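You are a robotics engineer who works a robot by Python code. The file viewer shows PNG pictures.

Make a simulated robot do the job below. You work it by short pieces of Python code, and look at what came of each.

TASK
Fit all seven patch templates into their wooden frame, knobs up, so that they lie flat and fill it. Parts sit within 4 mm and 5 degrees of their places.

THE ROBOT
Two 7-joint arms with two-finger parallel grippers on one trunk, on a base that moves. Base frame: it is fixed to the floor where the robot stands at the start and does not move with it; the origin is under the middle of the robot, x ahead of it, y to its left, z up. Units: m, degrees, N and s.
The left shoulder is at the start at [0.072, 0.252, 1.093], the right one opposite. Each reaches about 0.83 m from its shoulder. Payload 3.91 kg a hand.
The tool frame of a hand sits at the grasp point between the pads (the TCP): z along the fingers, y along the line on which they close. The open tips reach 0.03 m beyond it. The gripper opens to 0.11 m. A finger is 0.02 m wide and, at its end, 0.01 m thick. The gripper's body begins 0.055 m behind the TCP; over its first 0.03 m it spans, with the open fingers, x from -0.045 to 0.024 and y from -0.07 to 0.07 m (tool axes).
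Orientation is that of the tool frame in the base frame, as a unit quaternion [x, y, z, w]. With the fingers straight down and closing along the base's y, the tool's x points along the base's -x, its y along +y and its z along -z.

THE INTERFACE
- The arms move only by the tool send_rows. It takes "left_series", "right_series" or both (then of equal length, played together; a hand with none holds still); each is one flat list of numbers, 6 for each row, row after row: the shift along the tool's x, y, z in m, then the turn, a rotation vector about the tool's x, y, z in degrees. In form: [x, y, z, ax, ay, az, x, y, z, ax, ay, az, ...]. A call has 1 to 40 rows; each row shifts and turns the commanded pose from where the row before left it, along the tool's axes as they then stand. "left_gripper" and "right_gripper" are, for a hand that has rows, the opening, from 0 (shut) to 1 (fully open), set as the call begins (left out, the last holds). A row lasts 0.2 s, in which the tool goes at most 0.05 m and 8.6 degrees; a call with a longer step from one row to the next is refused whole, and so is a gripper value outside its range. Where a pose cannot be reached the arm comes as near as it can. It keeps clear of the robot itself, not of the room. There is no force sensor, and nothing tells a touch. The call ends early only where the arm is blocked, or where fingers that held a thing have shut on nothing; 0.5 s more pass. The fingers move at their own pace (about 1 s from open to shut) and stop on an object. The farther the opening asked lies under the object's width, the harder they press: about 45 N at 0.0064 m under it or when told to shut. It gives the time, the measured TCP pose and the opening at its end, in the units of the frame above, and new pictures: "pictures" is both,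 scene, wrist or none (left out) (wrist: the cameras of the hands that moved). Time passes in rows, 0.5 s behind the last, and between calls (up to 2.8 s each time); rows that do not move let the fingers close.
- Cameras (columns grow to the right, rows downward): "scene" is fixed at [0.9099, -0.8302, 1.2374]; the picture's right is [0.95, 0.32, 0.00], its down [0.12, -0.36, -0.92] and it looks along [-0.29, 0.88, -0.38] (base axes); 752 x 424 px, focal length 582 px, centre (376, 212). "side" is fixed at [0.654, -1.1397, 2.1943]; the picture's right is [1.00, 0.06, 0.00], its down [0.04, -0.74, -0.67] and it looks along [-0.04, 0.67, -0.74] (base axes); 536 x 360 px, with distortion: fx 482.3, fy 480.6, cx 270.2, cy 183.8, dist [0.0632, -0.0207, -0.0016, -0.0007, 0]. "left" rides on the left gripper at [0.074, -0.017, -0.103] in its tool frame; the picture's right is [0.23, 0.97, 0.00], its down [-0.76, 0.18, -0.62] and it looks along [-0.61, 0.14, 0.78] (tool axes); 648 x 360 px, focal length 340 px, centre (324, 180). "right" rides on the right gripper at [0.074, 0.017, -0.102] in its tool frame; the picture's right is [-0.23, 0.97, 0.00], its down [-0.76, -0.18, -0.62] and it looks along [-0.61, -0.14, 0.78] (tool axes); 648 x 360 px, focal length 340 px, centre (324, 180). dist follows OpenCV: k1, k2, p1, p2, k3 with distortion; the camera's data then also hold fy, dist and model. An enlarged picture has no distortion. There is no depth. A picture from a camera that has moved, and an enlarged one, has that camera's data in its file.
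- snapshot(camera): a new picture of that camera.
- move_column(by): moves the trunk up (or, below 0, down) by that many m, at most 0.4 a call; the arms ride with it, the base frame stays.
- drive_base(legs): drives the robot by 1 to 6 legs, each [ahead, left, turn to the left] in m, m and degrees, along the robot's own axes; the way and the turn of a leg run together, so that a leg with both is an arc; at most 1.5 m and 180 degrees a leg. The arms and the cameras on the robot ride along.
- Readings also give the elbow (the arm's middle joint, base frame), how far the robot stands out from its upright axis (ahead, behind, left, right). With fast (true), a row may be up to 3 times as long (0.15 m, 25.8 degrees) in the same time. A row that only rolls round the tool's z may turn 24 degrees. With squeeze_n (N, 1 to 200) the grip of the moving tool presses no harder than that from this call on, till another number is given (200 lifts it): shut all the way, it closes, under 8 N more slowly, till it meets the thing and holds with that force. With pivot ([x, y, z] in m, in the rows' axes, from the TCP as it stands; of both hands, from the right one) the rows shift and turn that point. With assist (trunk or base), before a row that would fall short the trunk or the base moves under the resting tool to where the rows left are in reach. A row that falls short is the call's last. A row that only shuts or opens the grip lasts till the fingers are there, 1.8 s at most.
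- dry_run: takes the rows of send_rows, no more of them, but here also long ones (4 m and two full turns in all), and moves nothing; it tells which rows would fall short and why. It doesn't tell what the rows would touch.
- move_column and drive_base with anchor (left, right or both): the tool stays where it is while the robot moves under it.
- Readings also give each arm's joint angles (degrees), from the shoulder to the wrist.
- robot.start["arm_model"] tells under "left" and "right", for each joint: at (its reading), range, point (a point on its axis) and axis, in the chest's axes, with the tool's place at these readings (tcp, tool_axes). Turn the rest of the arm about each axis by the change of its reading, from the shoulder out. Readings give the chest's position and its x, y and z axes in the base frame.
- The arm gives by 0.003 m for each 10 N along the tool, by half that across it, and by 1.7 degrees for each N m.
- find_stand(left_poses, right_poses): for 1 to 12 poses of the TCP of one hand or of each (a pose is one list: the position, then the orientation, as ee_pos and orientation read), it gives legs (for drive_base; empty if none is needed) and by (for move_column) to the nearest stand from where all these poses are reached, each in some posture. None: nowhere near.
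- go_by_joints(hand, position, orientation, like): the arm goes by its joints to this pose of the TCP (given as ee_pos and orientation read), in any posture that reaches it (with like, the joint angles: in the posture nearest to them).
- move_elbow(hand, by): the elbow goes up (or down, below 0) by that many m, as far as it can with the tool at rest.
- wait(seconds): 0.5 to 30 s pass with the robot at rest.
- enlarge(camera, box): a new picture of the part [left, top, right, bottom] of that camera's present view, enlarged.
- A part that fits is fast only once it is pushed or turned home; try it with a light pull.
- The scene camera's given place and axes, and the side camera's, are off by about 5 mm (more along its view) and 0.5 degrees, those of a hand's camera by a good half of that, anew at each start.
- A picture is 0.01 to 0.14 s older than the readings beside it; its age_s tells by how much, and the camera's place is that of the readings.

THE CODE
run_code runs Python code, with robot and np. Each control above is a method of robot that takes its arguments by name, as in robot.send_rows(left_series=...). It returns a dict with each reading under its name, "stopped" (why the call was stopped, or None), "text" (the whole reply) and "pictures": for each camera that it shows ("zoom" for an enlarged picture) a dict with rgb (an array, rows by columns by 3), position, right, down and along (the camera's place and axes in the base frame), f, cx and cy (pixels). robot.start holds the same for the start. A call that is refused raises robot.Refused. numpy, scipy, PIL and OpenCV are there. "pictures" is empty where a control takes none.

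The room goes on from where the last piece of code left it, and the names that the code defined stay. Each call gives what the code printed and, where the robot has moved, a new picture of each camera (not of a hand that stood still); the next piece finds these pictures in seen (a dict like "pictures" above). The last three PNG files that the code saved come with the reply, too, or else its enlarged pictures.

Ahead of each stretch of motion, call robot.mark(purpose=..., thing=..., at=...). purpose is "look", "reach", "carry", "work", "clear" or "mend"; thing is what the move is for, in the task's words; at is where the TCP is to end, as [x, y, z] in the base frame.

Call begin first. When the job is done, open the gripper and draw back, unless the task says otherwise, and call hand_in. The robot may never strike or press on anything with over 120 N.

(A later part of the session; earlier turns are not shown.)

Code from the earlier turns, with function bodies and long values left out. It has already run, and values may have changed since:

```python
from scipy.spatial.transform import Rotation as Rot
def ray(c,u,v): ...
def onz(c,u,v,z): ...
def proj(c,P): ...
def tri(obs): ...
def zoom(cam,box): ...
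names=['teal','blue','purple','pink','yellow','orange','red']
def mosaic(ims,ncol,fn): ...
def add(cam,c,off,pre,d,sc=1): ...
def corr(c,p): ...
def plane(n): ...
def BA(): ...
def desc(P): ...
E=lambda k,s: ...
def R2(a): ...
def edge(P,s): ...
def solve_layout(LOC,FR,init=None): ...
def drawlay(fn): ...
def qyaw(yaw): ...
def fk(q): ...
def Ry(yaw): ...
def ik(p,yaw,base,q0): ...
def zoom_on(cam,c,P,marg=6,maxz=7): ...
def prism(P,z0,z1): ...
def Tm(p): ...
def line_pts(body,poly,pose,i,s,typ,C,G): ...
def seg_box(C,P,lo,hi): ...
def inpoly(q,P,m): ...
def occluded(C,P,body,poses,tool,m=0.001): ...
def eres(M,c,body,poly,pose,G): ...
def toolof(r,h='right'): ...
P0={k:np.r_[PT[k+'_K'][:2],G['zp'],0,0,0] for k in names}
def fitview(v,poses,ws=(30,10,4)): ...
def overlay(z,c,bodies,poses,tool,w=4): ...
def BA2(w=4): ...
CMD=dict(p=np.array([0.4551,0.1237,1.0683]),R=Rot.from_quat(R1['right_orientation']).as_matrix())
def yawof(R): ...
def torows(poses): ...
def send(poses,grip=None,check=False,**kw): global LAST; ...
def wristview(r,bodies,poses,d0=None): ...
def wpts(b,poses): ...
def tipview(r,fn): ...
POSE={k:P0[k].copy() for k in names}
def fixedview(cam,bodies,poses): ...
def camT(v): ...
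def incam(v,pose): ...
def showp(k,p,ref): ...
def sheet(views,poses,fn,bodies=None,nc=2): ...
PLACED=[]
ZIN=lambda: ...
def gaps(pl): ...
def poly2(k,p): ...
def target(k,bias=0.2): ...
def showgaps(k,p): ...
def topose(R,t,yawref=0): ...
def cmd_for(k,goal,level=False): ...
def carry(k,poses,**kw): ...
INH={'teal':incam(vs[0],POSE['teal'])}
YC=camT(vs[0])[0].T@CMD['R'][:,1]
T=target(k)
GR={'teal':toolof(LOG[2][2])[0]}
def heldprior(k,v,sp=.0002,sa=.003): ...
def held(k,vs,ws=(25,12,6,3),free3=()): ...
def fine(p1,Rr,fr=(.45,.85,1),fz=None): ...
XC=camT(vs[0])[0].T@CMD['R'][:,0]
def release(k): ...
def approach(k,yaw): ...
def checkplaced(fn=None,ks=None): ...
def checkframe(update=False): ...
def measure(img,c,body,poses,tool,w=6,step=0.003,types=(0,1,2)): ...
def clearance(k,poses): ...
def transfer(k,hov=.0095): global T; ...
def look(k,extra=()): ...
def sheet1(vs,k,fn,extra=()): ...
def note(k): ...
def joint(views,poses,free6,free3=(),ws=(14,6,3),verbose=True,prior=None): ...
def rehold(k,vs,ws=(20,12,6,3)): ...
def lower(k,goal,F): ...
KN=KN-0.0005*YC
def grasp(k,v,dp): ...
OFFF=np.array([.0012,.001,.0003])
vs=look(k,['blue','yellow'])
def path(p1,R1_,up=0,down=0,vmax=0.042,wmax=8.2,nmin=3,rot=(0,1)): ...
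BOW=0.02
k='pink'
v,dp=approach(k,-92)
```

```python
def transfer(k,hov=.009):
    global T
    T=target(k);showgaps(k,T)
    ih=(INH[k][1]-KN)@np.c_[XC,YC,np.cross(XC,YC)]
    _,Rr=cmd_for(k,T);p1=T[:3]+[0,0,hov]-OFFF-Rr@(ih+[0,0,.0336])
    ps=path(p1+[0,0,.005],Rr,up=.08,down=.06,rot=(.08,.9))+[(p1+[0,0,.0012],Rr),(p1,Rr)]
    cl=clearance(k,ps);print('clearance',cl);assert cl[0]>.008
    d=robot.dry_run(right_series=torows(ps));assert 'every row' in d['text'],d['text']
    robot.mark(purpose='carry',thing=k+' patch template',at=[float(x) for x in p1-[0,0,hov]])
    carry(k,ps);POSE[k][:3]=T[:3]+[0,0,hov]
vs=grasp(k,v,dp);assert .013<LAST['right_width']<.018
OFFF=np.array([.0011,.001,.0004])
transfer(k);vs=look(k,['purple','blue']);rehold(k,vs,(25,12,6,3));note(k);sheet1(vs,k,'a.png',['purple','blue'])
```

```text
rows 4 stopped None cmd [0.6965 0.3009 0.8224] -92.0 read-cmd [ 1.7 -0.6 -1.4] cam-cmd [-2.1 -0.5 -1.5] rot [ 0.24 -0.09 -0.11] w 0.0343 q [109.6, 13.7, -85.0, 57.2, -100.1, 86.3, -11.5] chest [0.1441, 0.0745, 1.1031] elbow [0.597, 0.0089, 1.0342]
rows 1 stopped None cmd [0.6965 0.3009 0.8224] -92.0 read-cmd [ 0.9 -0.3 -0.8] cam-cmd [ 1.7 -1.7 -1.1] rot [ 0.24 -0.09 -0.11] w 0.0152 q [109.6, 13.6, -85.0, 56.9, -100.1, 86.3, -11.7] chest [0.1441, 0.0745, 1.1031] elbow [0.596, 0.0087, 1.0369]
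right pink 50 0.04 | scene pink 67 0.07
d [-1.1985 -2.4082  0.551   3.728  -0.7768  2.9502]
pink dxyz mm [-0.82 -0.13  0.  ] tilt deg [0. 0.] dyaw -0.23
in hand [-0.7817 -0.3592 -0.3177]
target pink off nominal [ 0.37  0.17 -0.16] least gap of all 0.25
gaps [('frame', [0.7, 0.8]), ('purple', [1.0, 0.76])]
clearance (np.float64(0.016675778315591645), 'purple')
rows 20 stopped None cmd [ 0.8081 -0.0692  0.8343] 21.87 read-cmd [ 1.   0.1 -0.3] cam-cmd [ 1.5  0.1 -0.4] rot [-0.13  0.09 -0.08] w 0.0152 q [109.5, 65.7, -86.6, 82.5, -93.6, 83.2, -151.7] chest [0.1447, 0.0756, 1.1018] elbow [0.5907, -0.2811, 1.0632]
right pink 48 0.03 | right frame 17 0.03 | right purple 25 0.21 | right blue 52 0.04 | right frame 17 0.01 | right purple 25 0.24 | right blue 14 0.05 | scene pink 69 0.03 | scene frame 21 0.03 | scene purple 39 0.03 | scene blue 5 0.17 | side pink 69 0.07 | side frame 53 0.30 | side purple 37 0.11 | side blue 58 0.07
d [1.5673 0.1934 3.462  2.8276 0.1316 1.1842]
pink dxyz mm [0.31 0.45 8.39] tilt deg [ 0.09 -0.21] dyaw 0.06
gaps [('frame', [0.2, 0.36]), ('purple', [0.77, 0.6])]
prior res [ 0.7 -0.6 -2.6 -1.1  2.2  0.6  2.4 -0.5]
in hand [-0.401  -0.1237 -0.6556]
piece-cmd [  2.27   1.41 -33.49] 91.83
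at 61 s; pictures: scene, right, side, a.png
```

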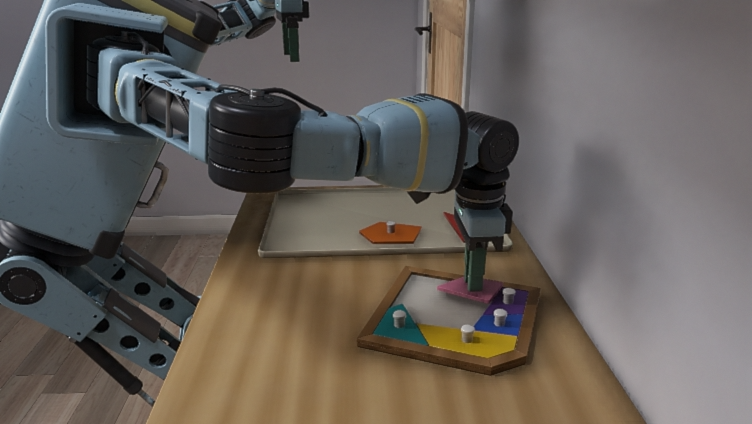

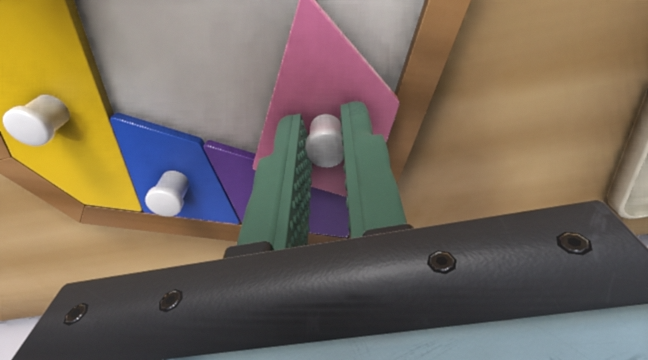

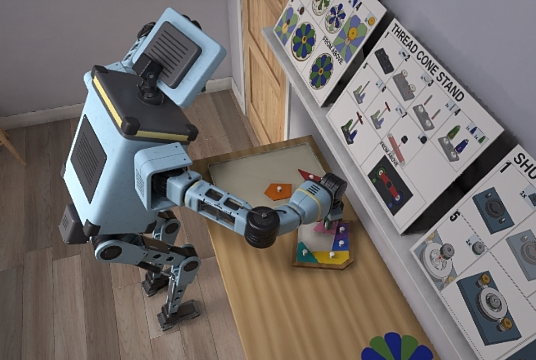

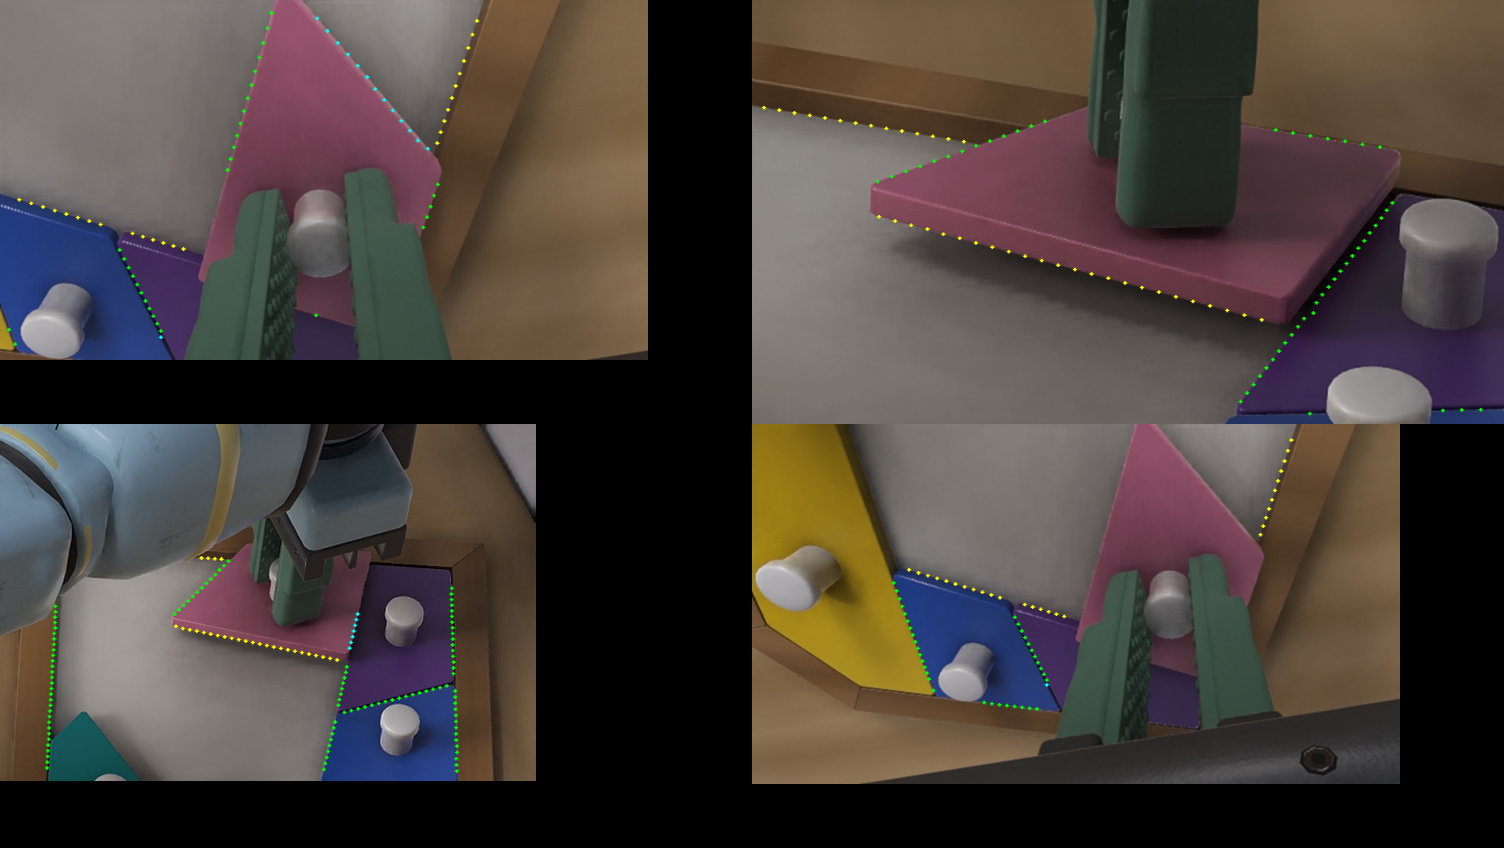

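```python
def via(k,offs):
    return carry(k,[cmd_for(k,T+np.r_[np.array(o[:3])/1000,0,0,(o[3] if len(o)>3 else 0)]) for o in offs])
via(k,[(-.4,-.4,7.3),(-.6,-.6,4.6),(-.4,-.4,1.9),(-.1,-.1,.5),(0,0,.2)])
vs=look(k,['purple','blue']);held(k,vs,(12,6,3));note(k);sheet1(vs,k,'a.png',['purple','blue'])
```

```text
rows 5 stopped None cmd [ 0.8078 -0.0696  0.8261] 21.81 read-cmd [ 0.2  0.3 -0.7] cam-cmd [0.5 1.8 0.1] rot [-0.13  0.09 -0.13] w 0.0152 q [108.6, 65.5, -86.8, 82.3, -93.9, 82.2, -151.6] chest [0.1447, 0.0756, 1.1018] elbow [0.5901, -0.281, 1.062]
right pink 51 0.14 | right frame 17 0.01 | right purple 25 0.02 | right blue 44 0.25 | right frame 17 0.02 | right purple 25 0.04 | right blue 11 0.04 | scene pink 93 0.08 | scene frame 27 0.06 | scene purple 39 0.07 | scene blue 14 0.13 | side pink 68 0.07 | side frame 52 0.27 | side purple 46 0.18 | side blue 63 0.07
d [-0.0302  0.3533  4.4433  4.3787 -0.4109  2.7649]
pink dxyz mm [0.28 0.72 0.43] tilt deg [ 0.08 -0.13] dyaw 0.06
gaps [('frame', [-0.07, 0.09]), ('purple', [0.85, 0.68])]
prior res [-0.2  1.6 -0.6  0.9 -0.7 -0.3 -0.2  0.9]
piece-cmd [  2.55   2.13 -33.25] 91.89
at 62 s; pictures: scene, right, side, a.png
```

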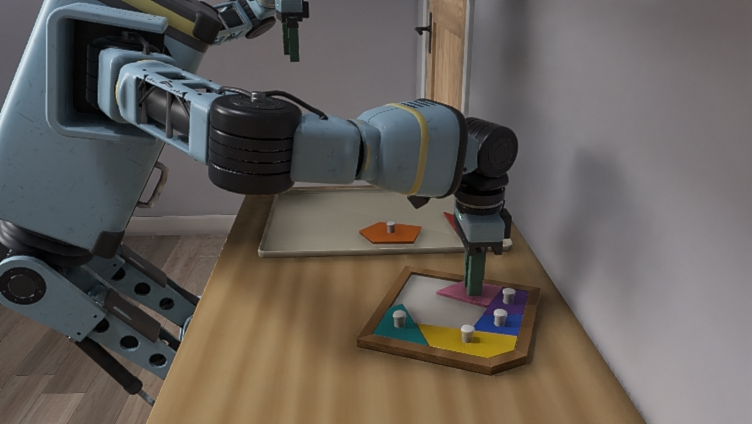

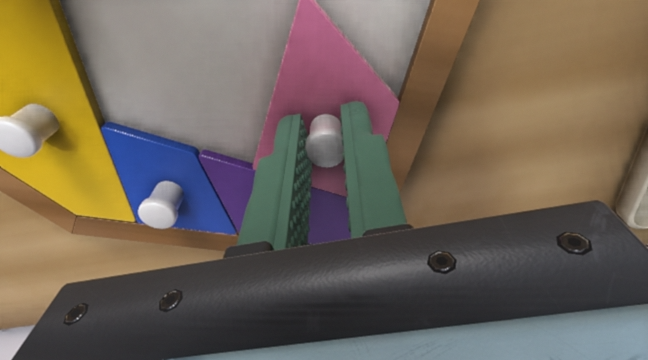

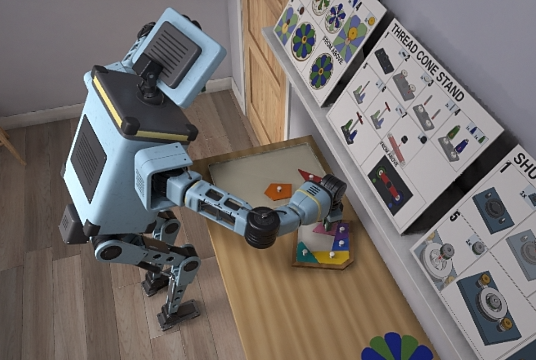

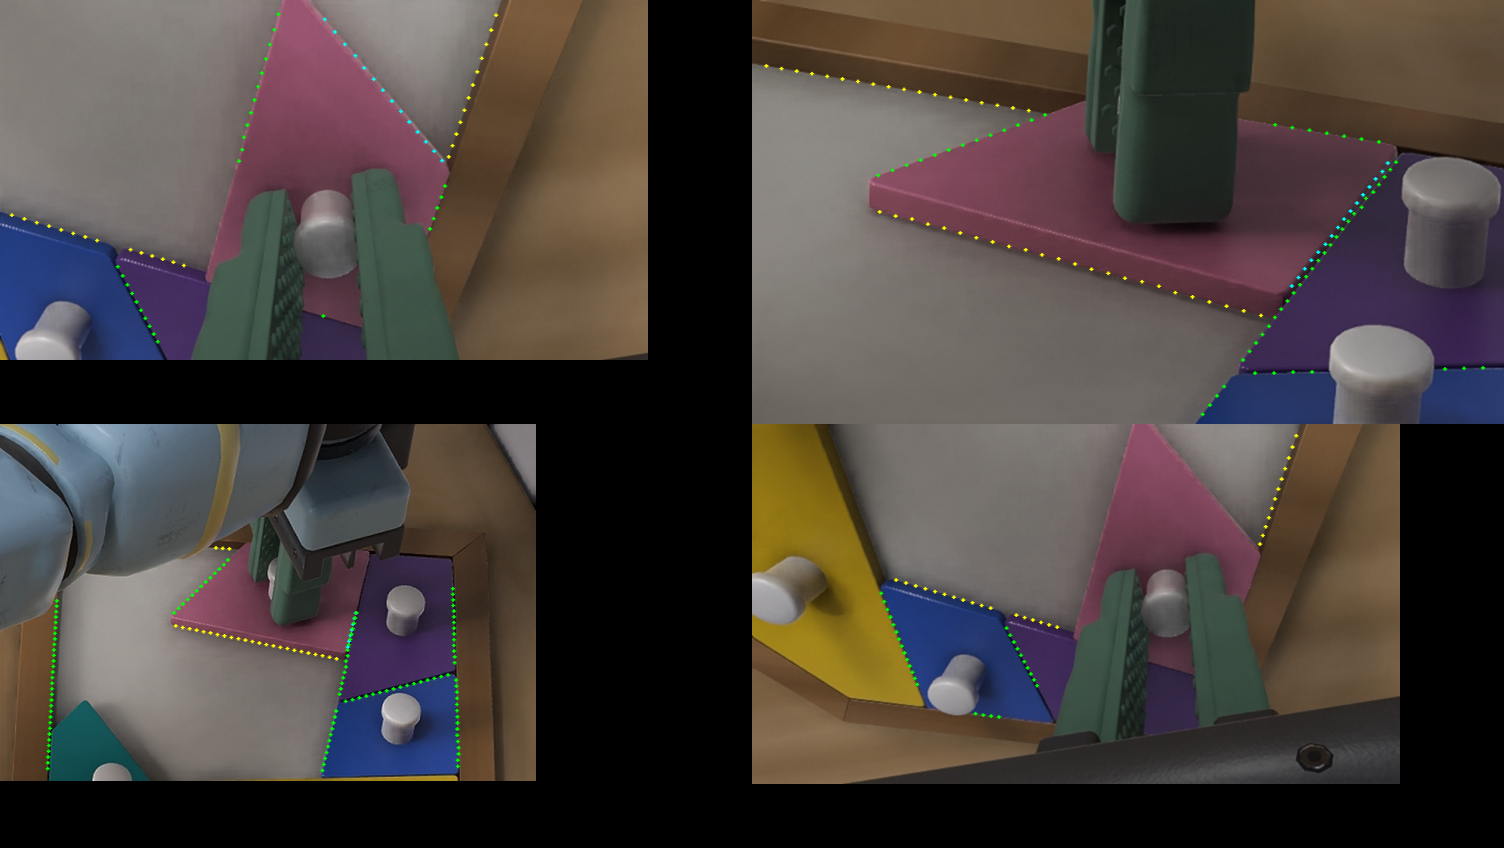

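```python
def release(k,dp=(0,0,0)):
    robot.mark(purpose='clear',thing=k+' patch template',at=[float(x) for x in CMD['p']+dp])
    send([(CMD['p']+dp,CMD['R'])],grip=0.31);PLACED.append(k);POSE[k][2:5]=[ZIN(),0,0]
OFFT=np.array([.0016,.0012,0])
release('pink',(0,-.0001,-.0003));k='red';v,dp=approach(k,-90);checkplaced('b.png');sheet([v],POSE,'a.png',[k,'orange']);_=checkframe()
```

```text
rows 1 stopped None cmd [ 0.8078 -0.0697  0.8258] 21.81 read-cmd [ 0.2  0.6 -0.4] cam-cmd [0.5 2.1 0.3] rot [-0.13  0.09 -0.13] w 0.0347 q [108.6, 65.5, -86.7, 82.3, -93.9, 82.2, -151.6] chest [0.1447, 0.0757, 1.1018] elbow [0.5901, -0.281, 1.062]
rows 17 stopped None cmd [0.7524 0.1752 0.848 ] -90.0 read-cmd [-0.3 -0.   0.1] cam-cmd [-2.9  0.4 -0.7] rot [-0.16 -0.32 -0.16] w 0.0347 q [111.3, 34.3, -84.5, 73.5, -97.6, 88.4, -17.9] chest [0.1446, 0.0757, 1.102] elbow [0.6274, -0.106, 1.0508]
right orange 69 0.06 | right red 107 0.04
d [ 0.6975 -2.6128 -0.5811  4.8016  1.7689  1.5723]
to grasp [  1.4933  -2.1136 -26.824 ]
scene teal 85 0.03 | scene yellow 84 0.05 | scene blue 48 0.05 | scene purple 73 0.02 | scene pink 103 0.04 | scene frame 28 0.02 | side teal 85 0.05 | side yellow 110 0.08 | side blue 63 0.06 | side purple 80 0.13 | side pink 112 0.03 | side frame 104 0.25
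teal dxyz mm [-0.52 -0.46  0.  ] tilt deg [0. 0.] dyaw 0.04
gaps [('frame', [0.6, 0.58]), ('frame', [0.51, 0.61]), ('yellow', [1.47, 1.09])]
yellow dxyz mm [-0.48 -0.21  0.  ] tilt deg [0. 0.] dyaw -0.35
gaps [('frame', [0.76, 0.57]), ('frame', [1.26, 0.94]), ('frame', [1.54, 1.32]), ('teal', [1.47, 1.09]), ('blue', [0.24, 0.5])]
blue dxyz mm [ 0.67 -0.81  0.  ] tilt deg [0. 0.] dyaw -0.06
gaps [('frame', [0.28, 0.34]), ('yellow', [0.24, 0.5]), ('purple', [1.76, 1.39])]
purple dxyz mm [ 0.26 -0.18  0.  ] tilt deg [0. 0.] dyaw 0.13
gaps [('frame', [0.68, 0.86]), ('frame', [1.27, 1.11]), ('blue', [1.76, 1.39]), ('pink', [0.87, 0.83])]
pink dxyz mm [0.44 0.68 0.  ] tilt deg [0. 0.] dyaw 0.06
gaps [('frame', [0.04, 0.35]), ('purple', [0.87, 0.83])]
frame shift [-0.2556 -0.1095 -0.0752] [0.02, 0.06, 0.05, 0.16, 0.12]
at 67 s; pictures: scene, right, side, b.png, a.png
```

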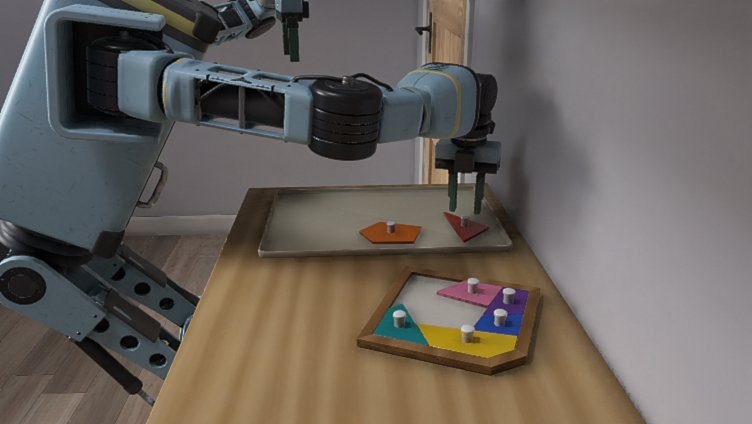

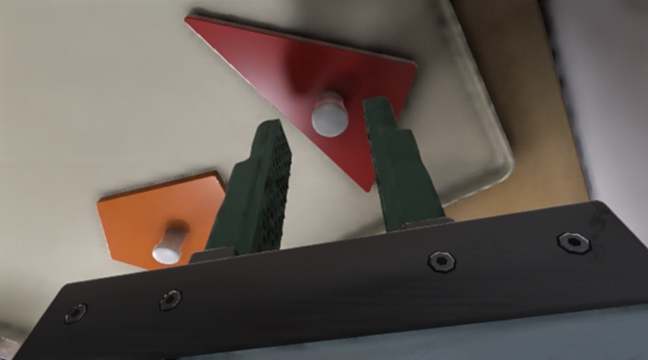

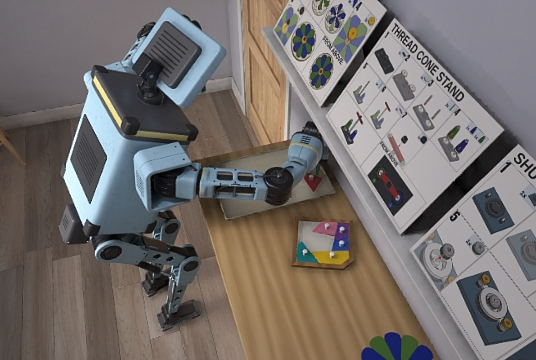

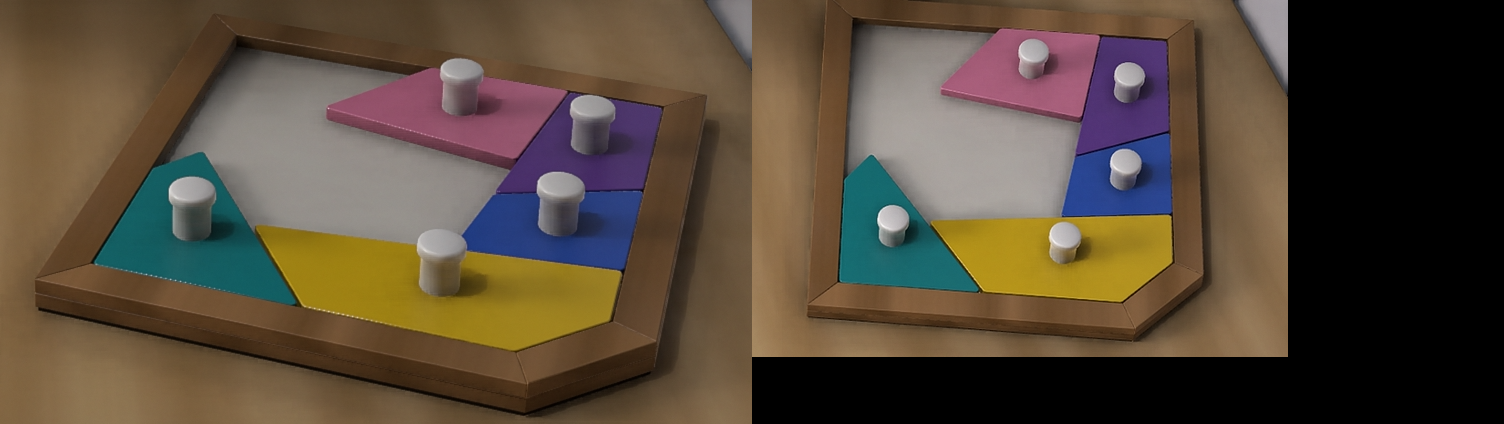

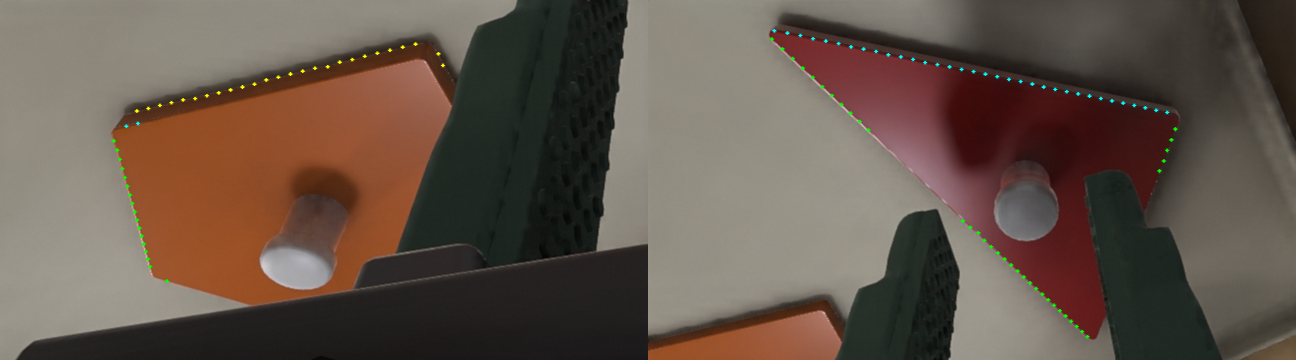

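```python
vs=grasp(k,v,dp+[-.0003,.0004,.0003]);assert .013<LAST['right_width']<.018
OFFF=np.array([.0013,.0014,.0001]);BOW=0.01
transfer(k);vs=look(k,['pink','teal','yellow']);rehold(k,vs,(25,12,6,3));note(k);sheet1(vs,k,'a.png',['pink','teal'])
```

```text
rows 4 stopped None cmd [0.7536 0.1735 0.8215] -90.0 read-cmd [-0.  -0.3 -0.2] cam-cmd [-0.1 -0.6 -0.6] rot [-0.16 -0.32 -0.16] w 0.0347 q [109.0, 34.1, -85.1, 72.3, -98.8, 85.9, -18.7] chest [0.1446, 0.0756, 1.102] elbow [0.6248, -0.1093, 1.0362]
rows 1 stopped None cmd [0.7536 0.1735 0.8215] -90.0 read-cmd [ 0.2 -0.5 -0.4] cam-cmd [ 0.1 -0.8 -0.8] rot [-0.16 -0.32 -0.16] w 0.0156 q [109.0, 34.1, -85.1, 72.2, -98.8, 85.8, -18.7] chest [0.1446, 0.0756, 1.102] elbow [0.6248, -0.1093, 1.0362]
right red 78 0.07 | right orange 67 0.18 | scene red 113 0.05
d [-1.3426 -3.5706 -1.5641  1.7889  3.9663 -2.8865]
red dxyz mm [ 0.35 -0.25  0.  ] tilt deg [0. 0.] dyaw 0.08
in hand [-1.0808 -0.9037  0.4549]
target red off nominal [-0.27  0.18 -0.03] least gap of all 0.04
gaps [('frame', [1.02, 0.72]), ('frame', [0.76, 0.76]), ('pink', [1.25, 0.98]), ('teal', [1.04, 1.1])]
clearance (np.float64(0.02768825643445852), 'pink')
rows 20 stopped None cmd [ 0.732  -0.0757  0.8354] 23.06 read-cmd [-1.6 -1.3  0.9] cam-cmd [-1.3 -0.5  0.9] rot [ 0.05 -0.22  0.01] w 0.0156 q [107.7, 75.3, -86.9, 103.8, -95.4, 82.0, -141.1] chest [0.144, 0.0744, 1.1033] elbow [0.5615, -0.3288, 1.0704]
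right red 102 0.02 | right frame 13 0.30 | right teal 73 0.08 | right yellow 96 0.05 | right teal 28 0.06 | right yellow 40 0.05 | scene red 134 0.09 | scene frame 6 0.02 | scene pink 52 0.07 | scene teal 20 0.07 | side red 94 0.12 | side frame 20 0.26 | side pink 83 0.07 | side teal 47 0.04 | side yellow 54 0.06
d [ 0.8269 -0.4779  4.0729  2.6836 -1.8674  4.9782]
red dxyz mm [-3.62 -1.01 10.85] tilt deg [-0.3  -0.22] dyaw -0.26
gaps [('frame', [2.4, 1.74]), ('frame', [-2.65, -3.16]), ('pink', [3.12, 3.11]), ('teal', [3.45, 3.62])]
prior res [ -0.1  -4.  -12.9  -0.5   1.1  -0.2   0.2  -0.3]
in hand [ 1.0884 -0.4105 -1.0626]
piece-cmd [ -0.97  -0.02 -32.1 ] 89.82
at 74 s; pictures: scene, right, side, a.png
```

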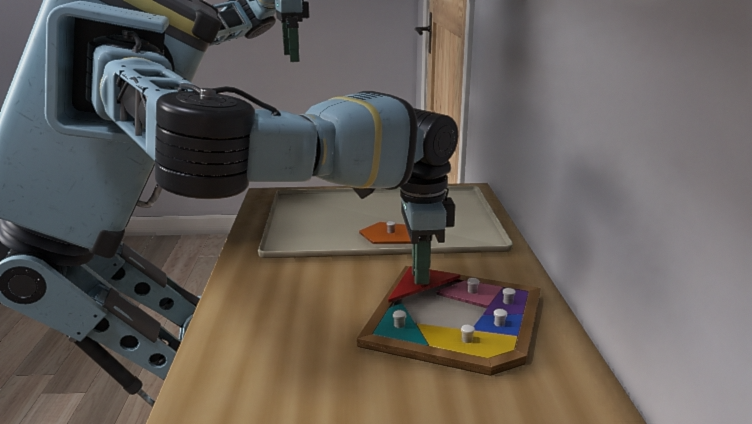

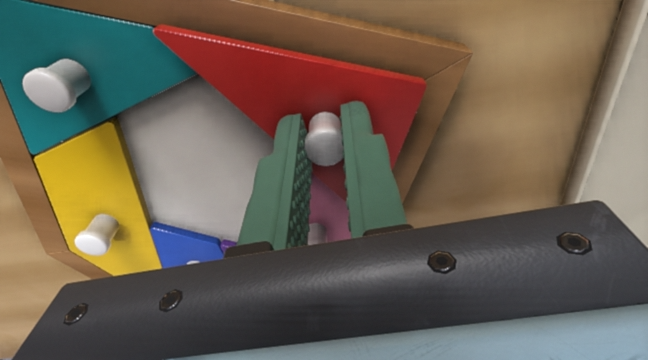

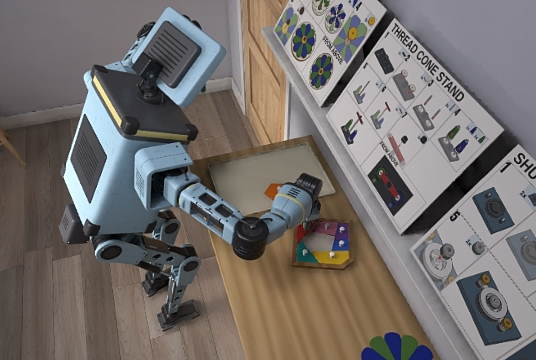

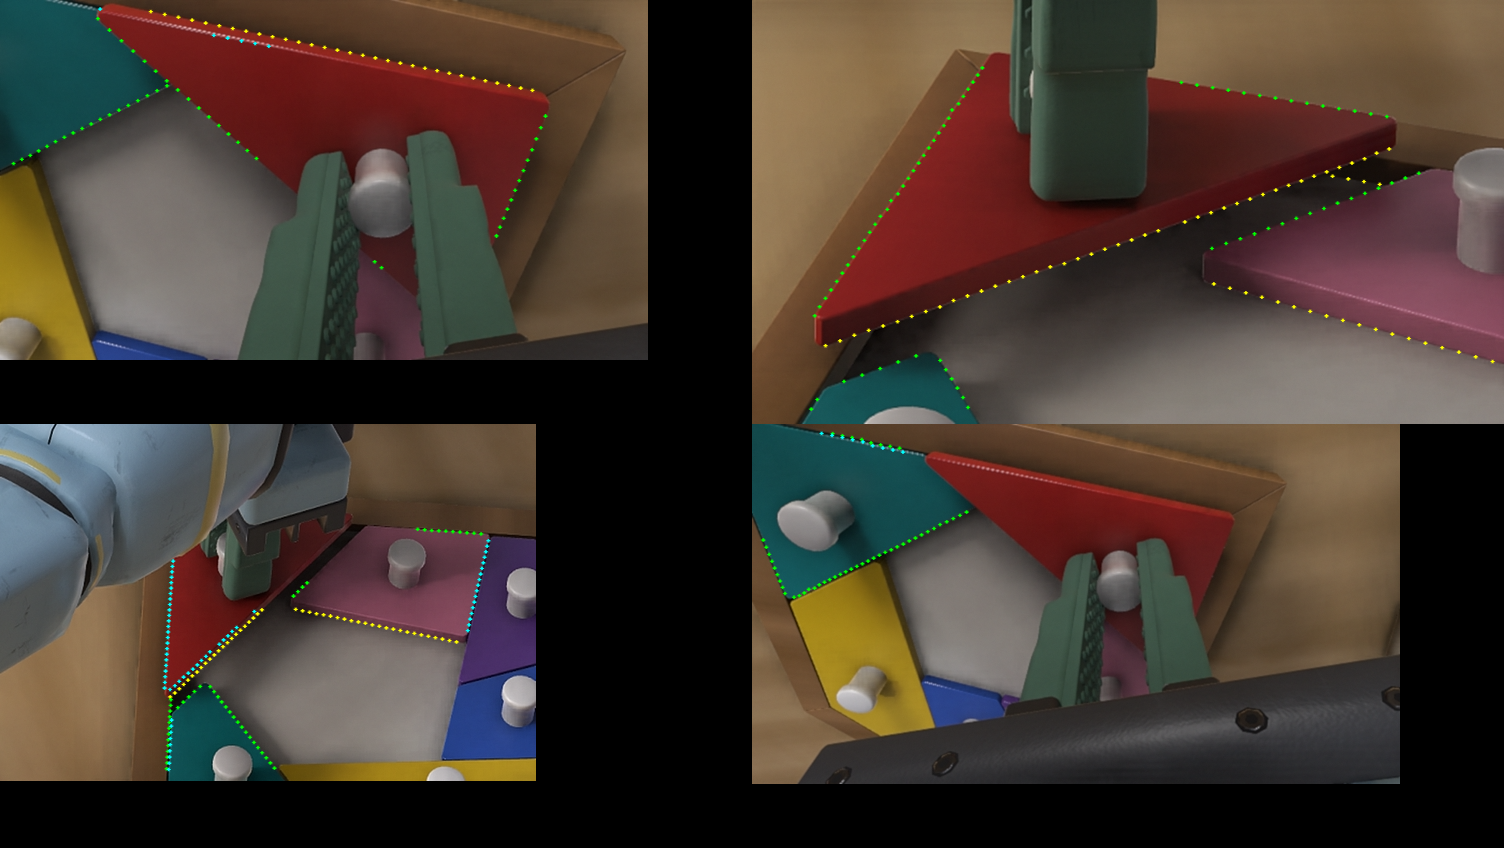

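```python
T=T+[.0002,0,0,0,0,0]
lower(k,T+[-.0003,-.0002,.0072,0,0,0],[(.5,.5,.3,.6),(.9,.9,.72,1),(1,1,1,1)])
vs=look(k,['pink','teal','yellow']);held(k,vs,(10,6,3));note(k);sheet1(vs,k,'a.png',['pink','teal'])
```

```text
move [ 3.5155  0.8194 -3.6499]
rows 3 stopped None cmd [ 0.7355 -0.0749  0.8317] 23.33 read-cmd [-0.9 -0.5 -0. ] cam-cmd [-0.   1.5  0.2] rot [ 0.05 -0.22 -0.26] w 0.0156 q [107.3, 74.6, -87.0, 102.6, -95.6, 81.5, -141.6] chest [0.1439, 0.0744, 1.1033] elbow [0.5649, -0.3267, 1.0679]
right red 106 0.05 | right frame 61 0.11 | right teal 57 0.08 | right yellow 91 0.06 | right frame 55 0.08 | right teal 28 0.11 | right yellow 39 0.07 | scene red 131 0.10 | scene pink 52 0.07 | scene teal 22 0.08 | side red 94 0.09 | side frame 40 0.18 | side pink 78 0.13 | side teal 48 0.06 | side yellow 55 0.09
d [-0.2605 -0.937   3.5305  4.3498 -2.6481  4.9827]
red dxyz mm [0.28 0.22 6.79] tilt deg [-0.23 -0.06] dyaw -0.31
gaps [('frame', [1.09, 0.33]), ('frame', [1.43, 0.83]), ('pink', [0.67, 0.71]), ('teal', [1.1, 1.28])]
prior res [-0.5  0.1 -1.4  0.7  0.2  0.1  0.7  1.9]
piece-cmd [ -0.39   0.39 -32.51] 89.51
at 75 s; pictures: scene, right, side, a.png
```

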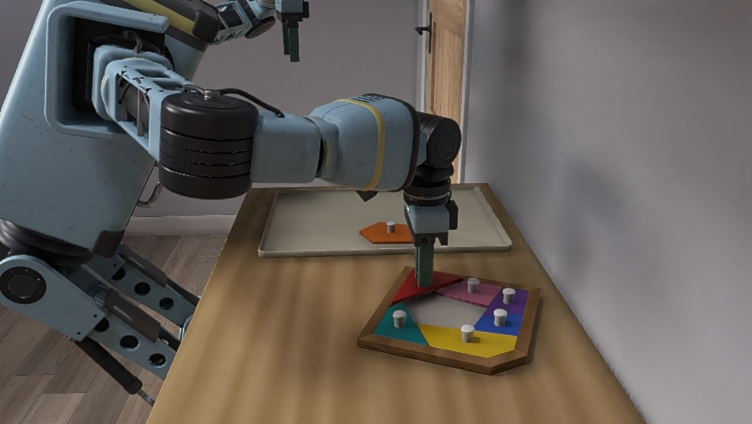

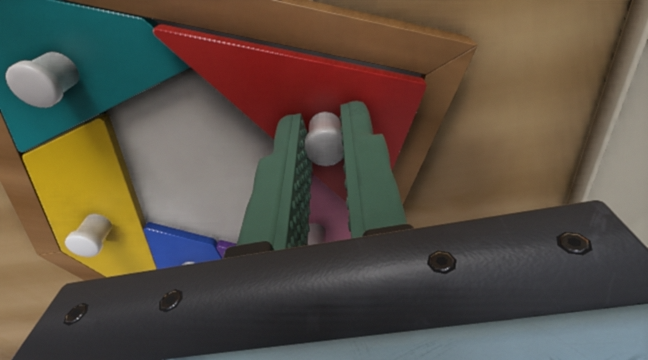

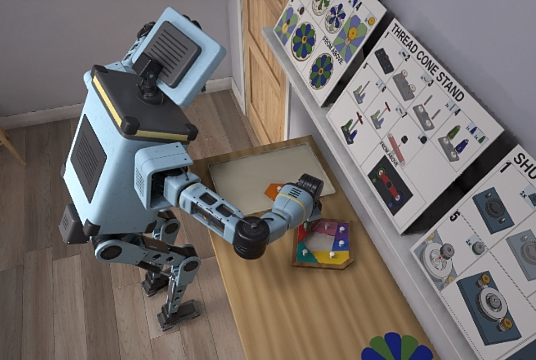

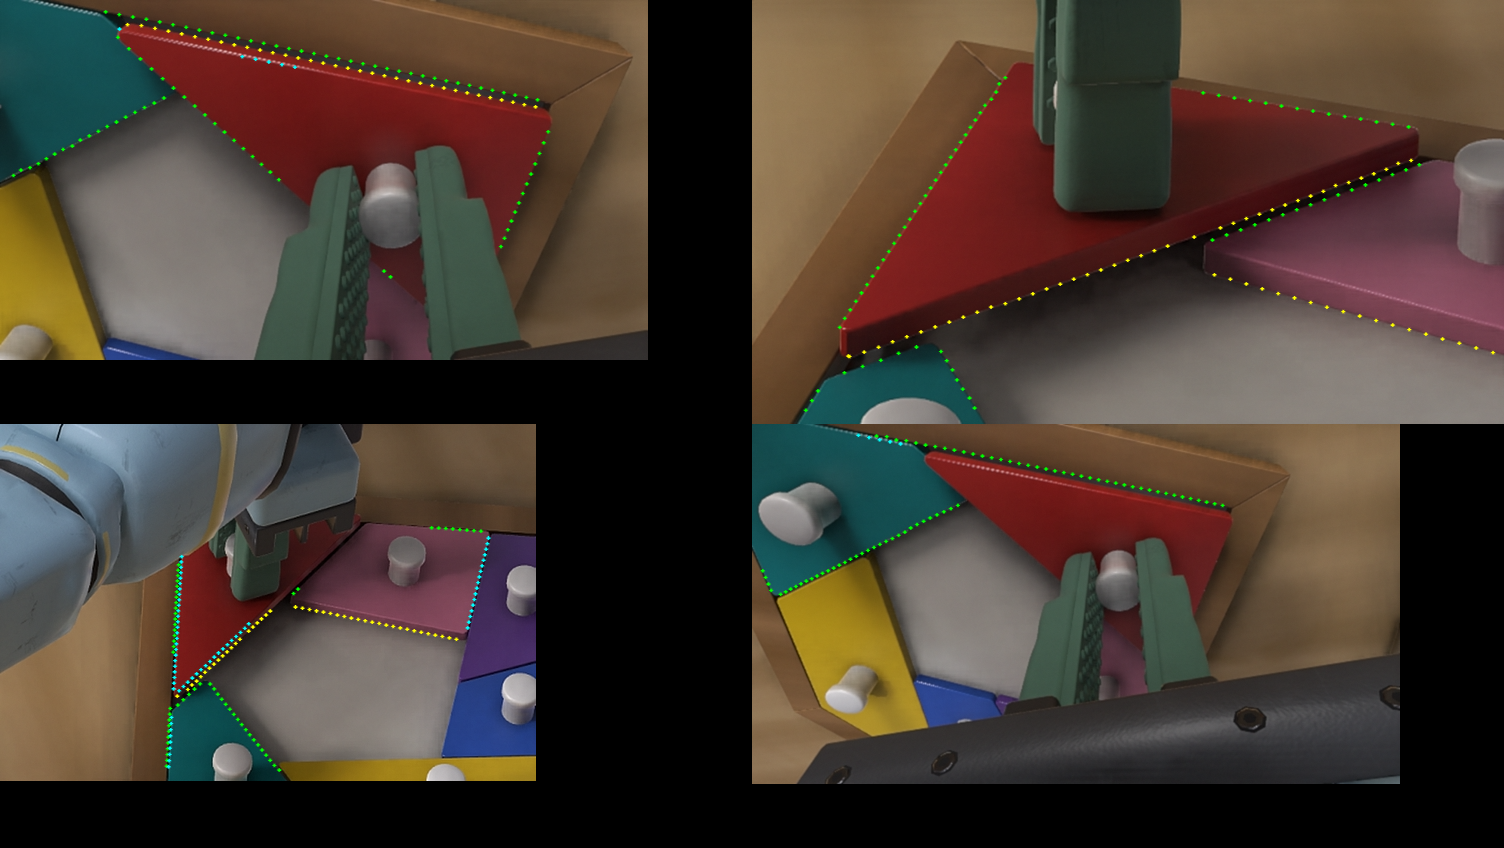

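```python
lower(k,T+[.00015,.00005,.0025,0,0,-.15],[(.7,.7,.15,.7),(1,1,.55,1),(1,1,1,1)])
vs=look(k,['pink','teal','yellow']);held(k,vs,(10,6,3));note(k);sheet1(vs,k,'a.png',['pink','teal'])
```

```text
move [-0.1254 -0.1702 -4.2926]
rows 3 stopped None cmd [ 0.7354 -0.075   0.8274] 23.49 read-cmd [-0.   0.6 -0.4] cam-cmd [-1.   0.2 -1. ] rot [ 0.05 -0.22 -0.17] w 0.0156 q [106.9, 74.5, -87.1, 102.4, -95.8, 80.9, -142.1] chest [0.1439, 0.0744, 1.1033] elbow [0.5594, -0.3288, 1.0685]
right red 74 0.04 | right frame 61 0.06 | right teal 53 0.11 | right yellow 90 0.04 | right frame 53 0.04 | right teal 26 0.06 | right yellow 36 0.05 | scene red 99 0.04 | scene pink 52 0.11 | scene teal 29 0.04 | side red 73 0.04 | side frame 58 0.12 | side pink 76 0.10 | side teal 52 0.04 | side yellow 56 0.03
d [ 0.7844  0.9401  3.3041  4.6939 -2.8649  3.0876]
red dxyz mm [0.08 0.14 2.5 ] tilt deg [-0.16 -0.17] dyaw 0.25
gaps [('frame', [0.62, 0.69]), ('frame', [0.86, 1.35]), ('pink', [1.4, 0.88]), ('teal', [0.68, 0.64])]
prior res [-0.8 -0.6 -1.6 -0.3  1.   0.4  1.6  0.7]
piece-cmd [ -0.47   0.49 -32.51] 89.91
at 76 s; pictures: scene, right, side, a.png
```

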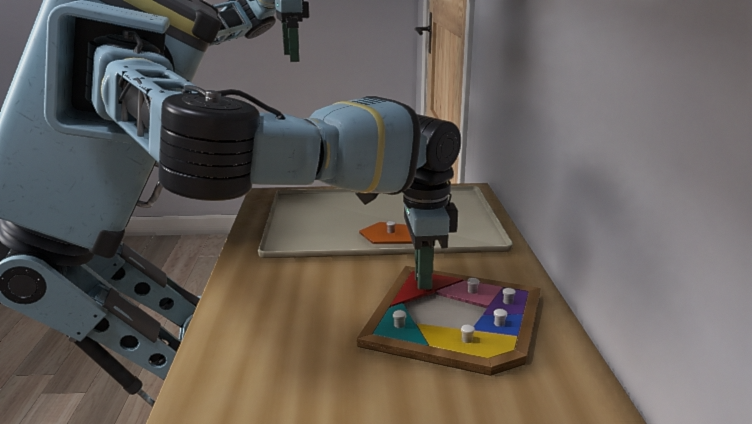

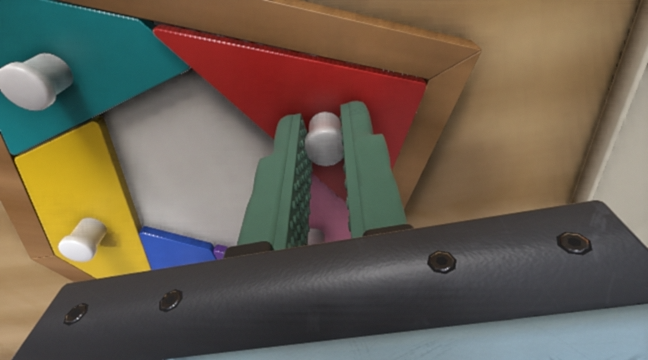

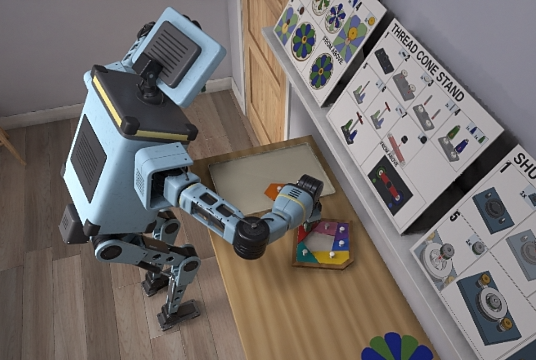

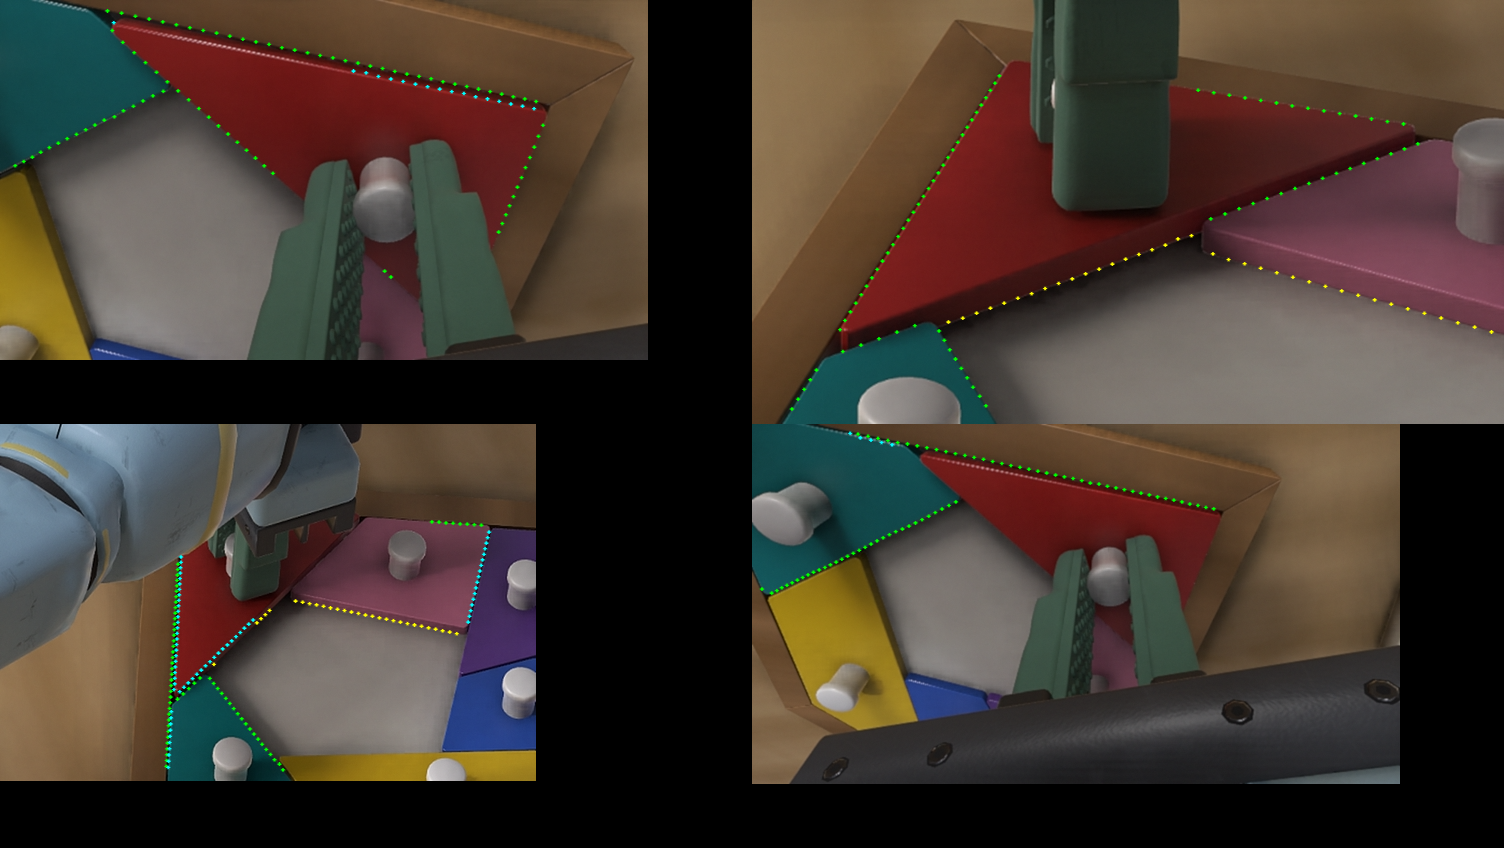

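```python
lower(k,T+[-.0003,.0002,0,0,0,.17],[(.7,.7,.65,.7),(1,1,1,1)])
vs=look(k,['pink','teal','yellow']);held(k,vs,(8,5,3));note(k)
assert abs(POSE[k][2]-T[2])<.0009
OFFT=np.array([.0005,.0015,0]);BOW=0
release('red');k='orange';v,dp=approach(k,20);checkplaced('b.png');sheet([v],POSE,'a.png',[k])
```

```text
move [-0.3768  0.056  -2.504 ]
rows 2 stopped None cmd [ 0.735  -0.075   0.8249] 23.41 read-cmd [-0.9 -0.4 -0.3] cam-cmd [-0.3  1.6  0.2] rot [ 0.05 -0.22 -0.09] w 0.0156 q [106.6, 74.6, -87.2, 102.4, -95.9, 80.6, -142.2] chest [0.1439, 0.0744, 1.1033] elbow [0.5594, -0.3288, 1.0685]
right red 92 0.04 | right frame 63 0.03 | right teal 55 0.07 | right yellow 89 0.03 | right frame 57 0.05 | right teal 29 0.10 | right yellow 37 0.03 | scene red 98 0.01 | scene pink 52 0.11 | scene teal 33 0.04 | side red 77 0.07 | side frame 58 0.14 | side pink 76 0.10 | side teal 54 0.07 | side yellow 56 0.02
d [-1.5641 -0.2041  3.3105  4.3701 -4.9568  1.6177]
red dxyz mm [-0.01 -0.7   0.43] tilt deg [-0.22 -0.22] dyaw 0.26
gaps [('frame', [1.46, 1.53]), ('frame', [0.8, 1.29]), ('pink', [0.94, 0.43]), ('teal', [0.22, 0.18])]
prior res [-0.2  0.2 -1.  -0.8  0.7  0.4  0.8  0. ]
piece-cmd [ -0.18  -0.41 -32.08] 90.0
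rows 1 stopped None cmd [ 0.735  -0.075   0.8249] 23.41 read-cmd [-1.2 -0.3 -0.4] cam-cmd [-0.5  1.6  0.2] rot [ 0.05 -0.22 -0.09] w 0.0346 q [106.6, 74.6, -87.2, 102.4, -95.9, 80.5, -142.2] chest [0.1438, 0.0744, 1.1033] elbow [0.5594, -0.3288, 1.0685]
rows 9 stopped None cmd [0.6297 0.105  0.848 ] 20.0 read-cmd [-0.4 -1.4 -0.9] cam-cmd [-0.4 -0.1 -0.5] rot [0.11 0.02 0.04] w 0.0346 q [109.6, 51.3, -86.3, 111.9, -97.9, 88.0, -106.5] chest [0.1446, 0.0753, 1.1012] elbow [0.6196, -0.2054, 1.0518]
right orange 68 0.06
d [-0.3127  0.2983  2.1564  5.0126 -0.4785  3.5614]
to grasp [  1.0399   0.8718 -26.4291]
scene teal 85 0.03 | scene yellow 84 0.05 | scene blue 48 0.06 | scene purple 73 0.03 | scene pink 103 0.05 | scene red 108 0.05 | side teal 85 0.04 | side yellow 110 0.08 | side blue 63 0.06 | side purple 80 0.13 | side pink 112 0.04 | side red 172 0.04 | side frame 73 0.26
teal dxyz mm [-0.53 -0.45  0.  ] tilt deg [0. 0.] dyaw 0.09
gaps [('frame', [0.58, 0.64]), ('frame', [0.46, 0.62]), ('yellow', [1.48, 1.06]), ('red', [0.67, 0.61])]
yellow dxyz mm [-0.45 -0.22  0.  ] tilt deg [0. 0.] dyaw -0.34
gaps [('frame', [0.75, 0.58]), ('frame', [1.24, 0.93]), ('frame', [1.51, 1.3]), ('teal', [1.48, 1.06]), ('blue', [0.24, 0.5])]
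blue dxyz mm [ 0.67 -0.81  0.  ] tilt deg [0. 0.] dyaw -0.06
gaps [('frame', [0.28, 0.35]), ('yellow', [0.24, 0.5]), ('purple', [1.75, 1.39])]
purple dxyz mm [ 0.25 -0.18  0.  ] tilt deg [0. 0.] dyaw 0.13
gaps [('frame', [0.68, 0.86]), ('frame', [1.27, 1.12]), ('blue', [1.75, 1.39]), ('pink', [0.91, 0.83])]
pink dxyz mm [0.41 0.69 0.  ] tilt deg [0. 0.] dyaw 0.02
gaps [('frame', [0.05, 0.33]), ('purple', [0.91, 0.83]), ('red', [1.66, 0.99])]
red dxyz mm [-0.52 -0.09  0.  ] tilt deg [0. 0.] dyaw 0.34
gaps [('frame', [0.94, 1.18]), ('frame', [0.27, 0.99]), ('pink', [1.66, 0.99]), ('teal', [0.67, 0.61])]
at 79 s; pictures: scene, right, side, b.png, a.png
```

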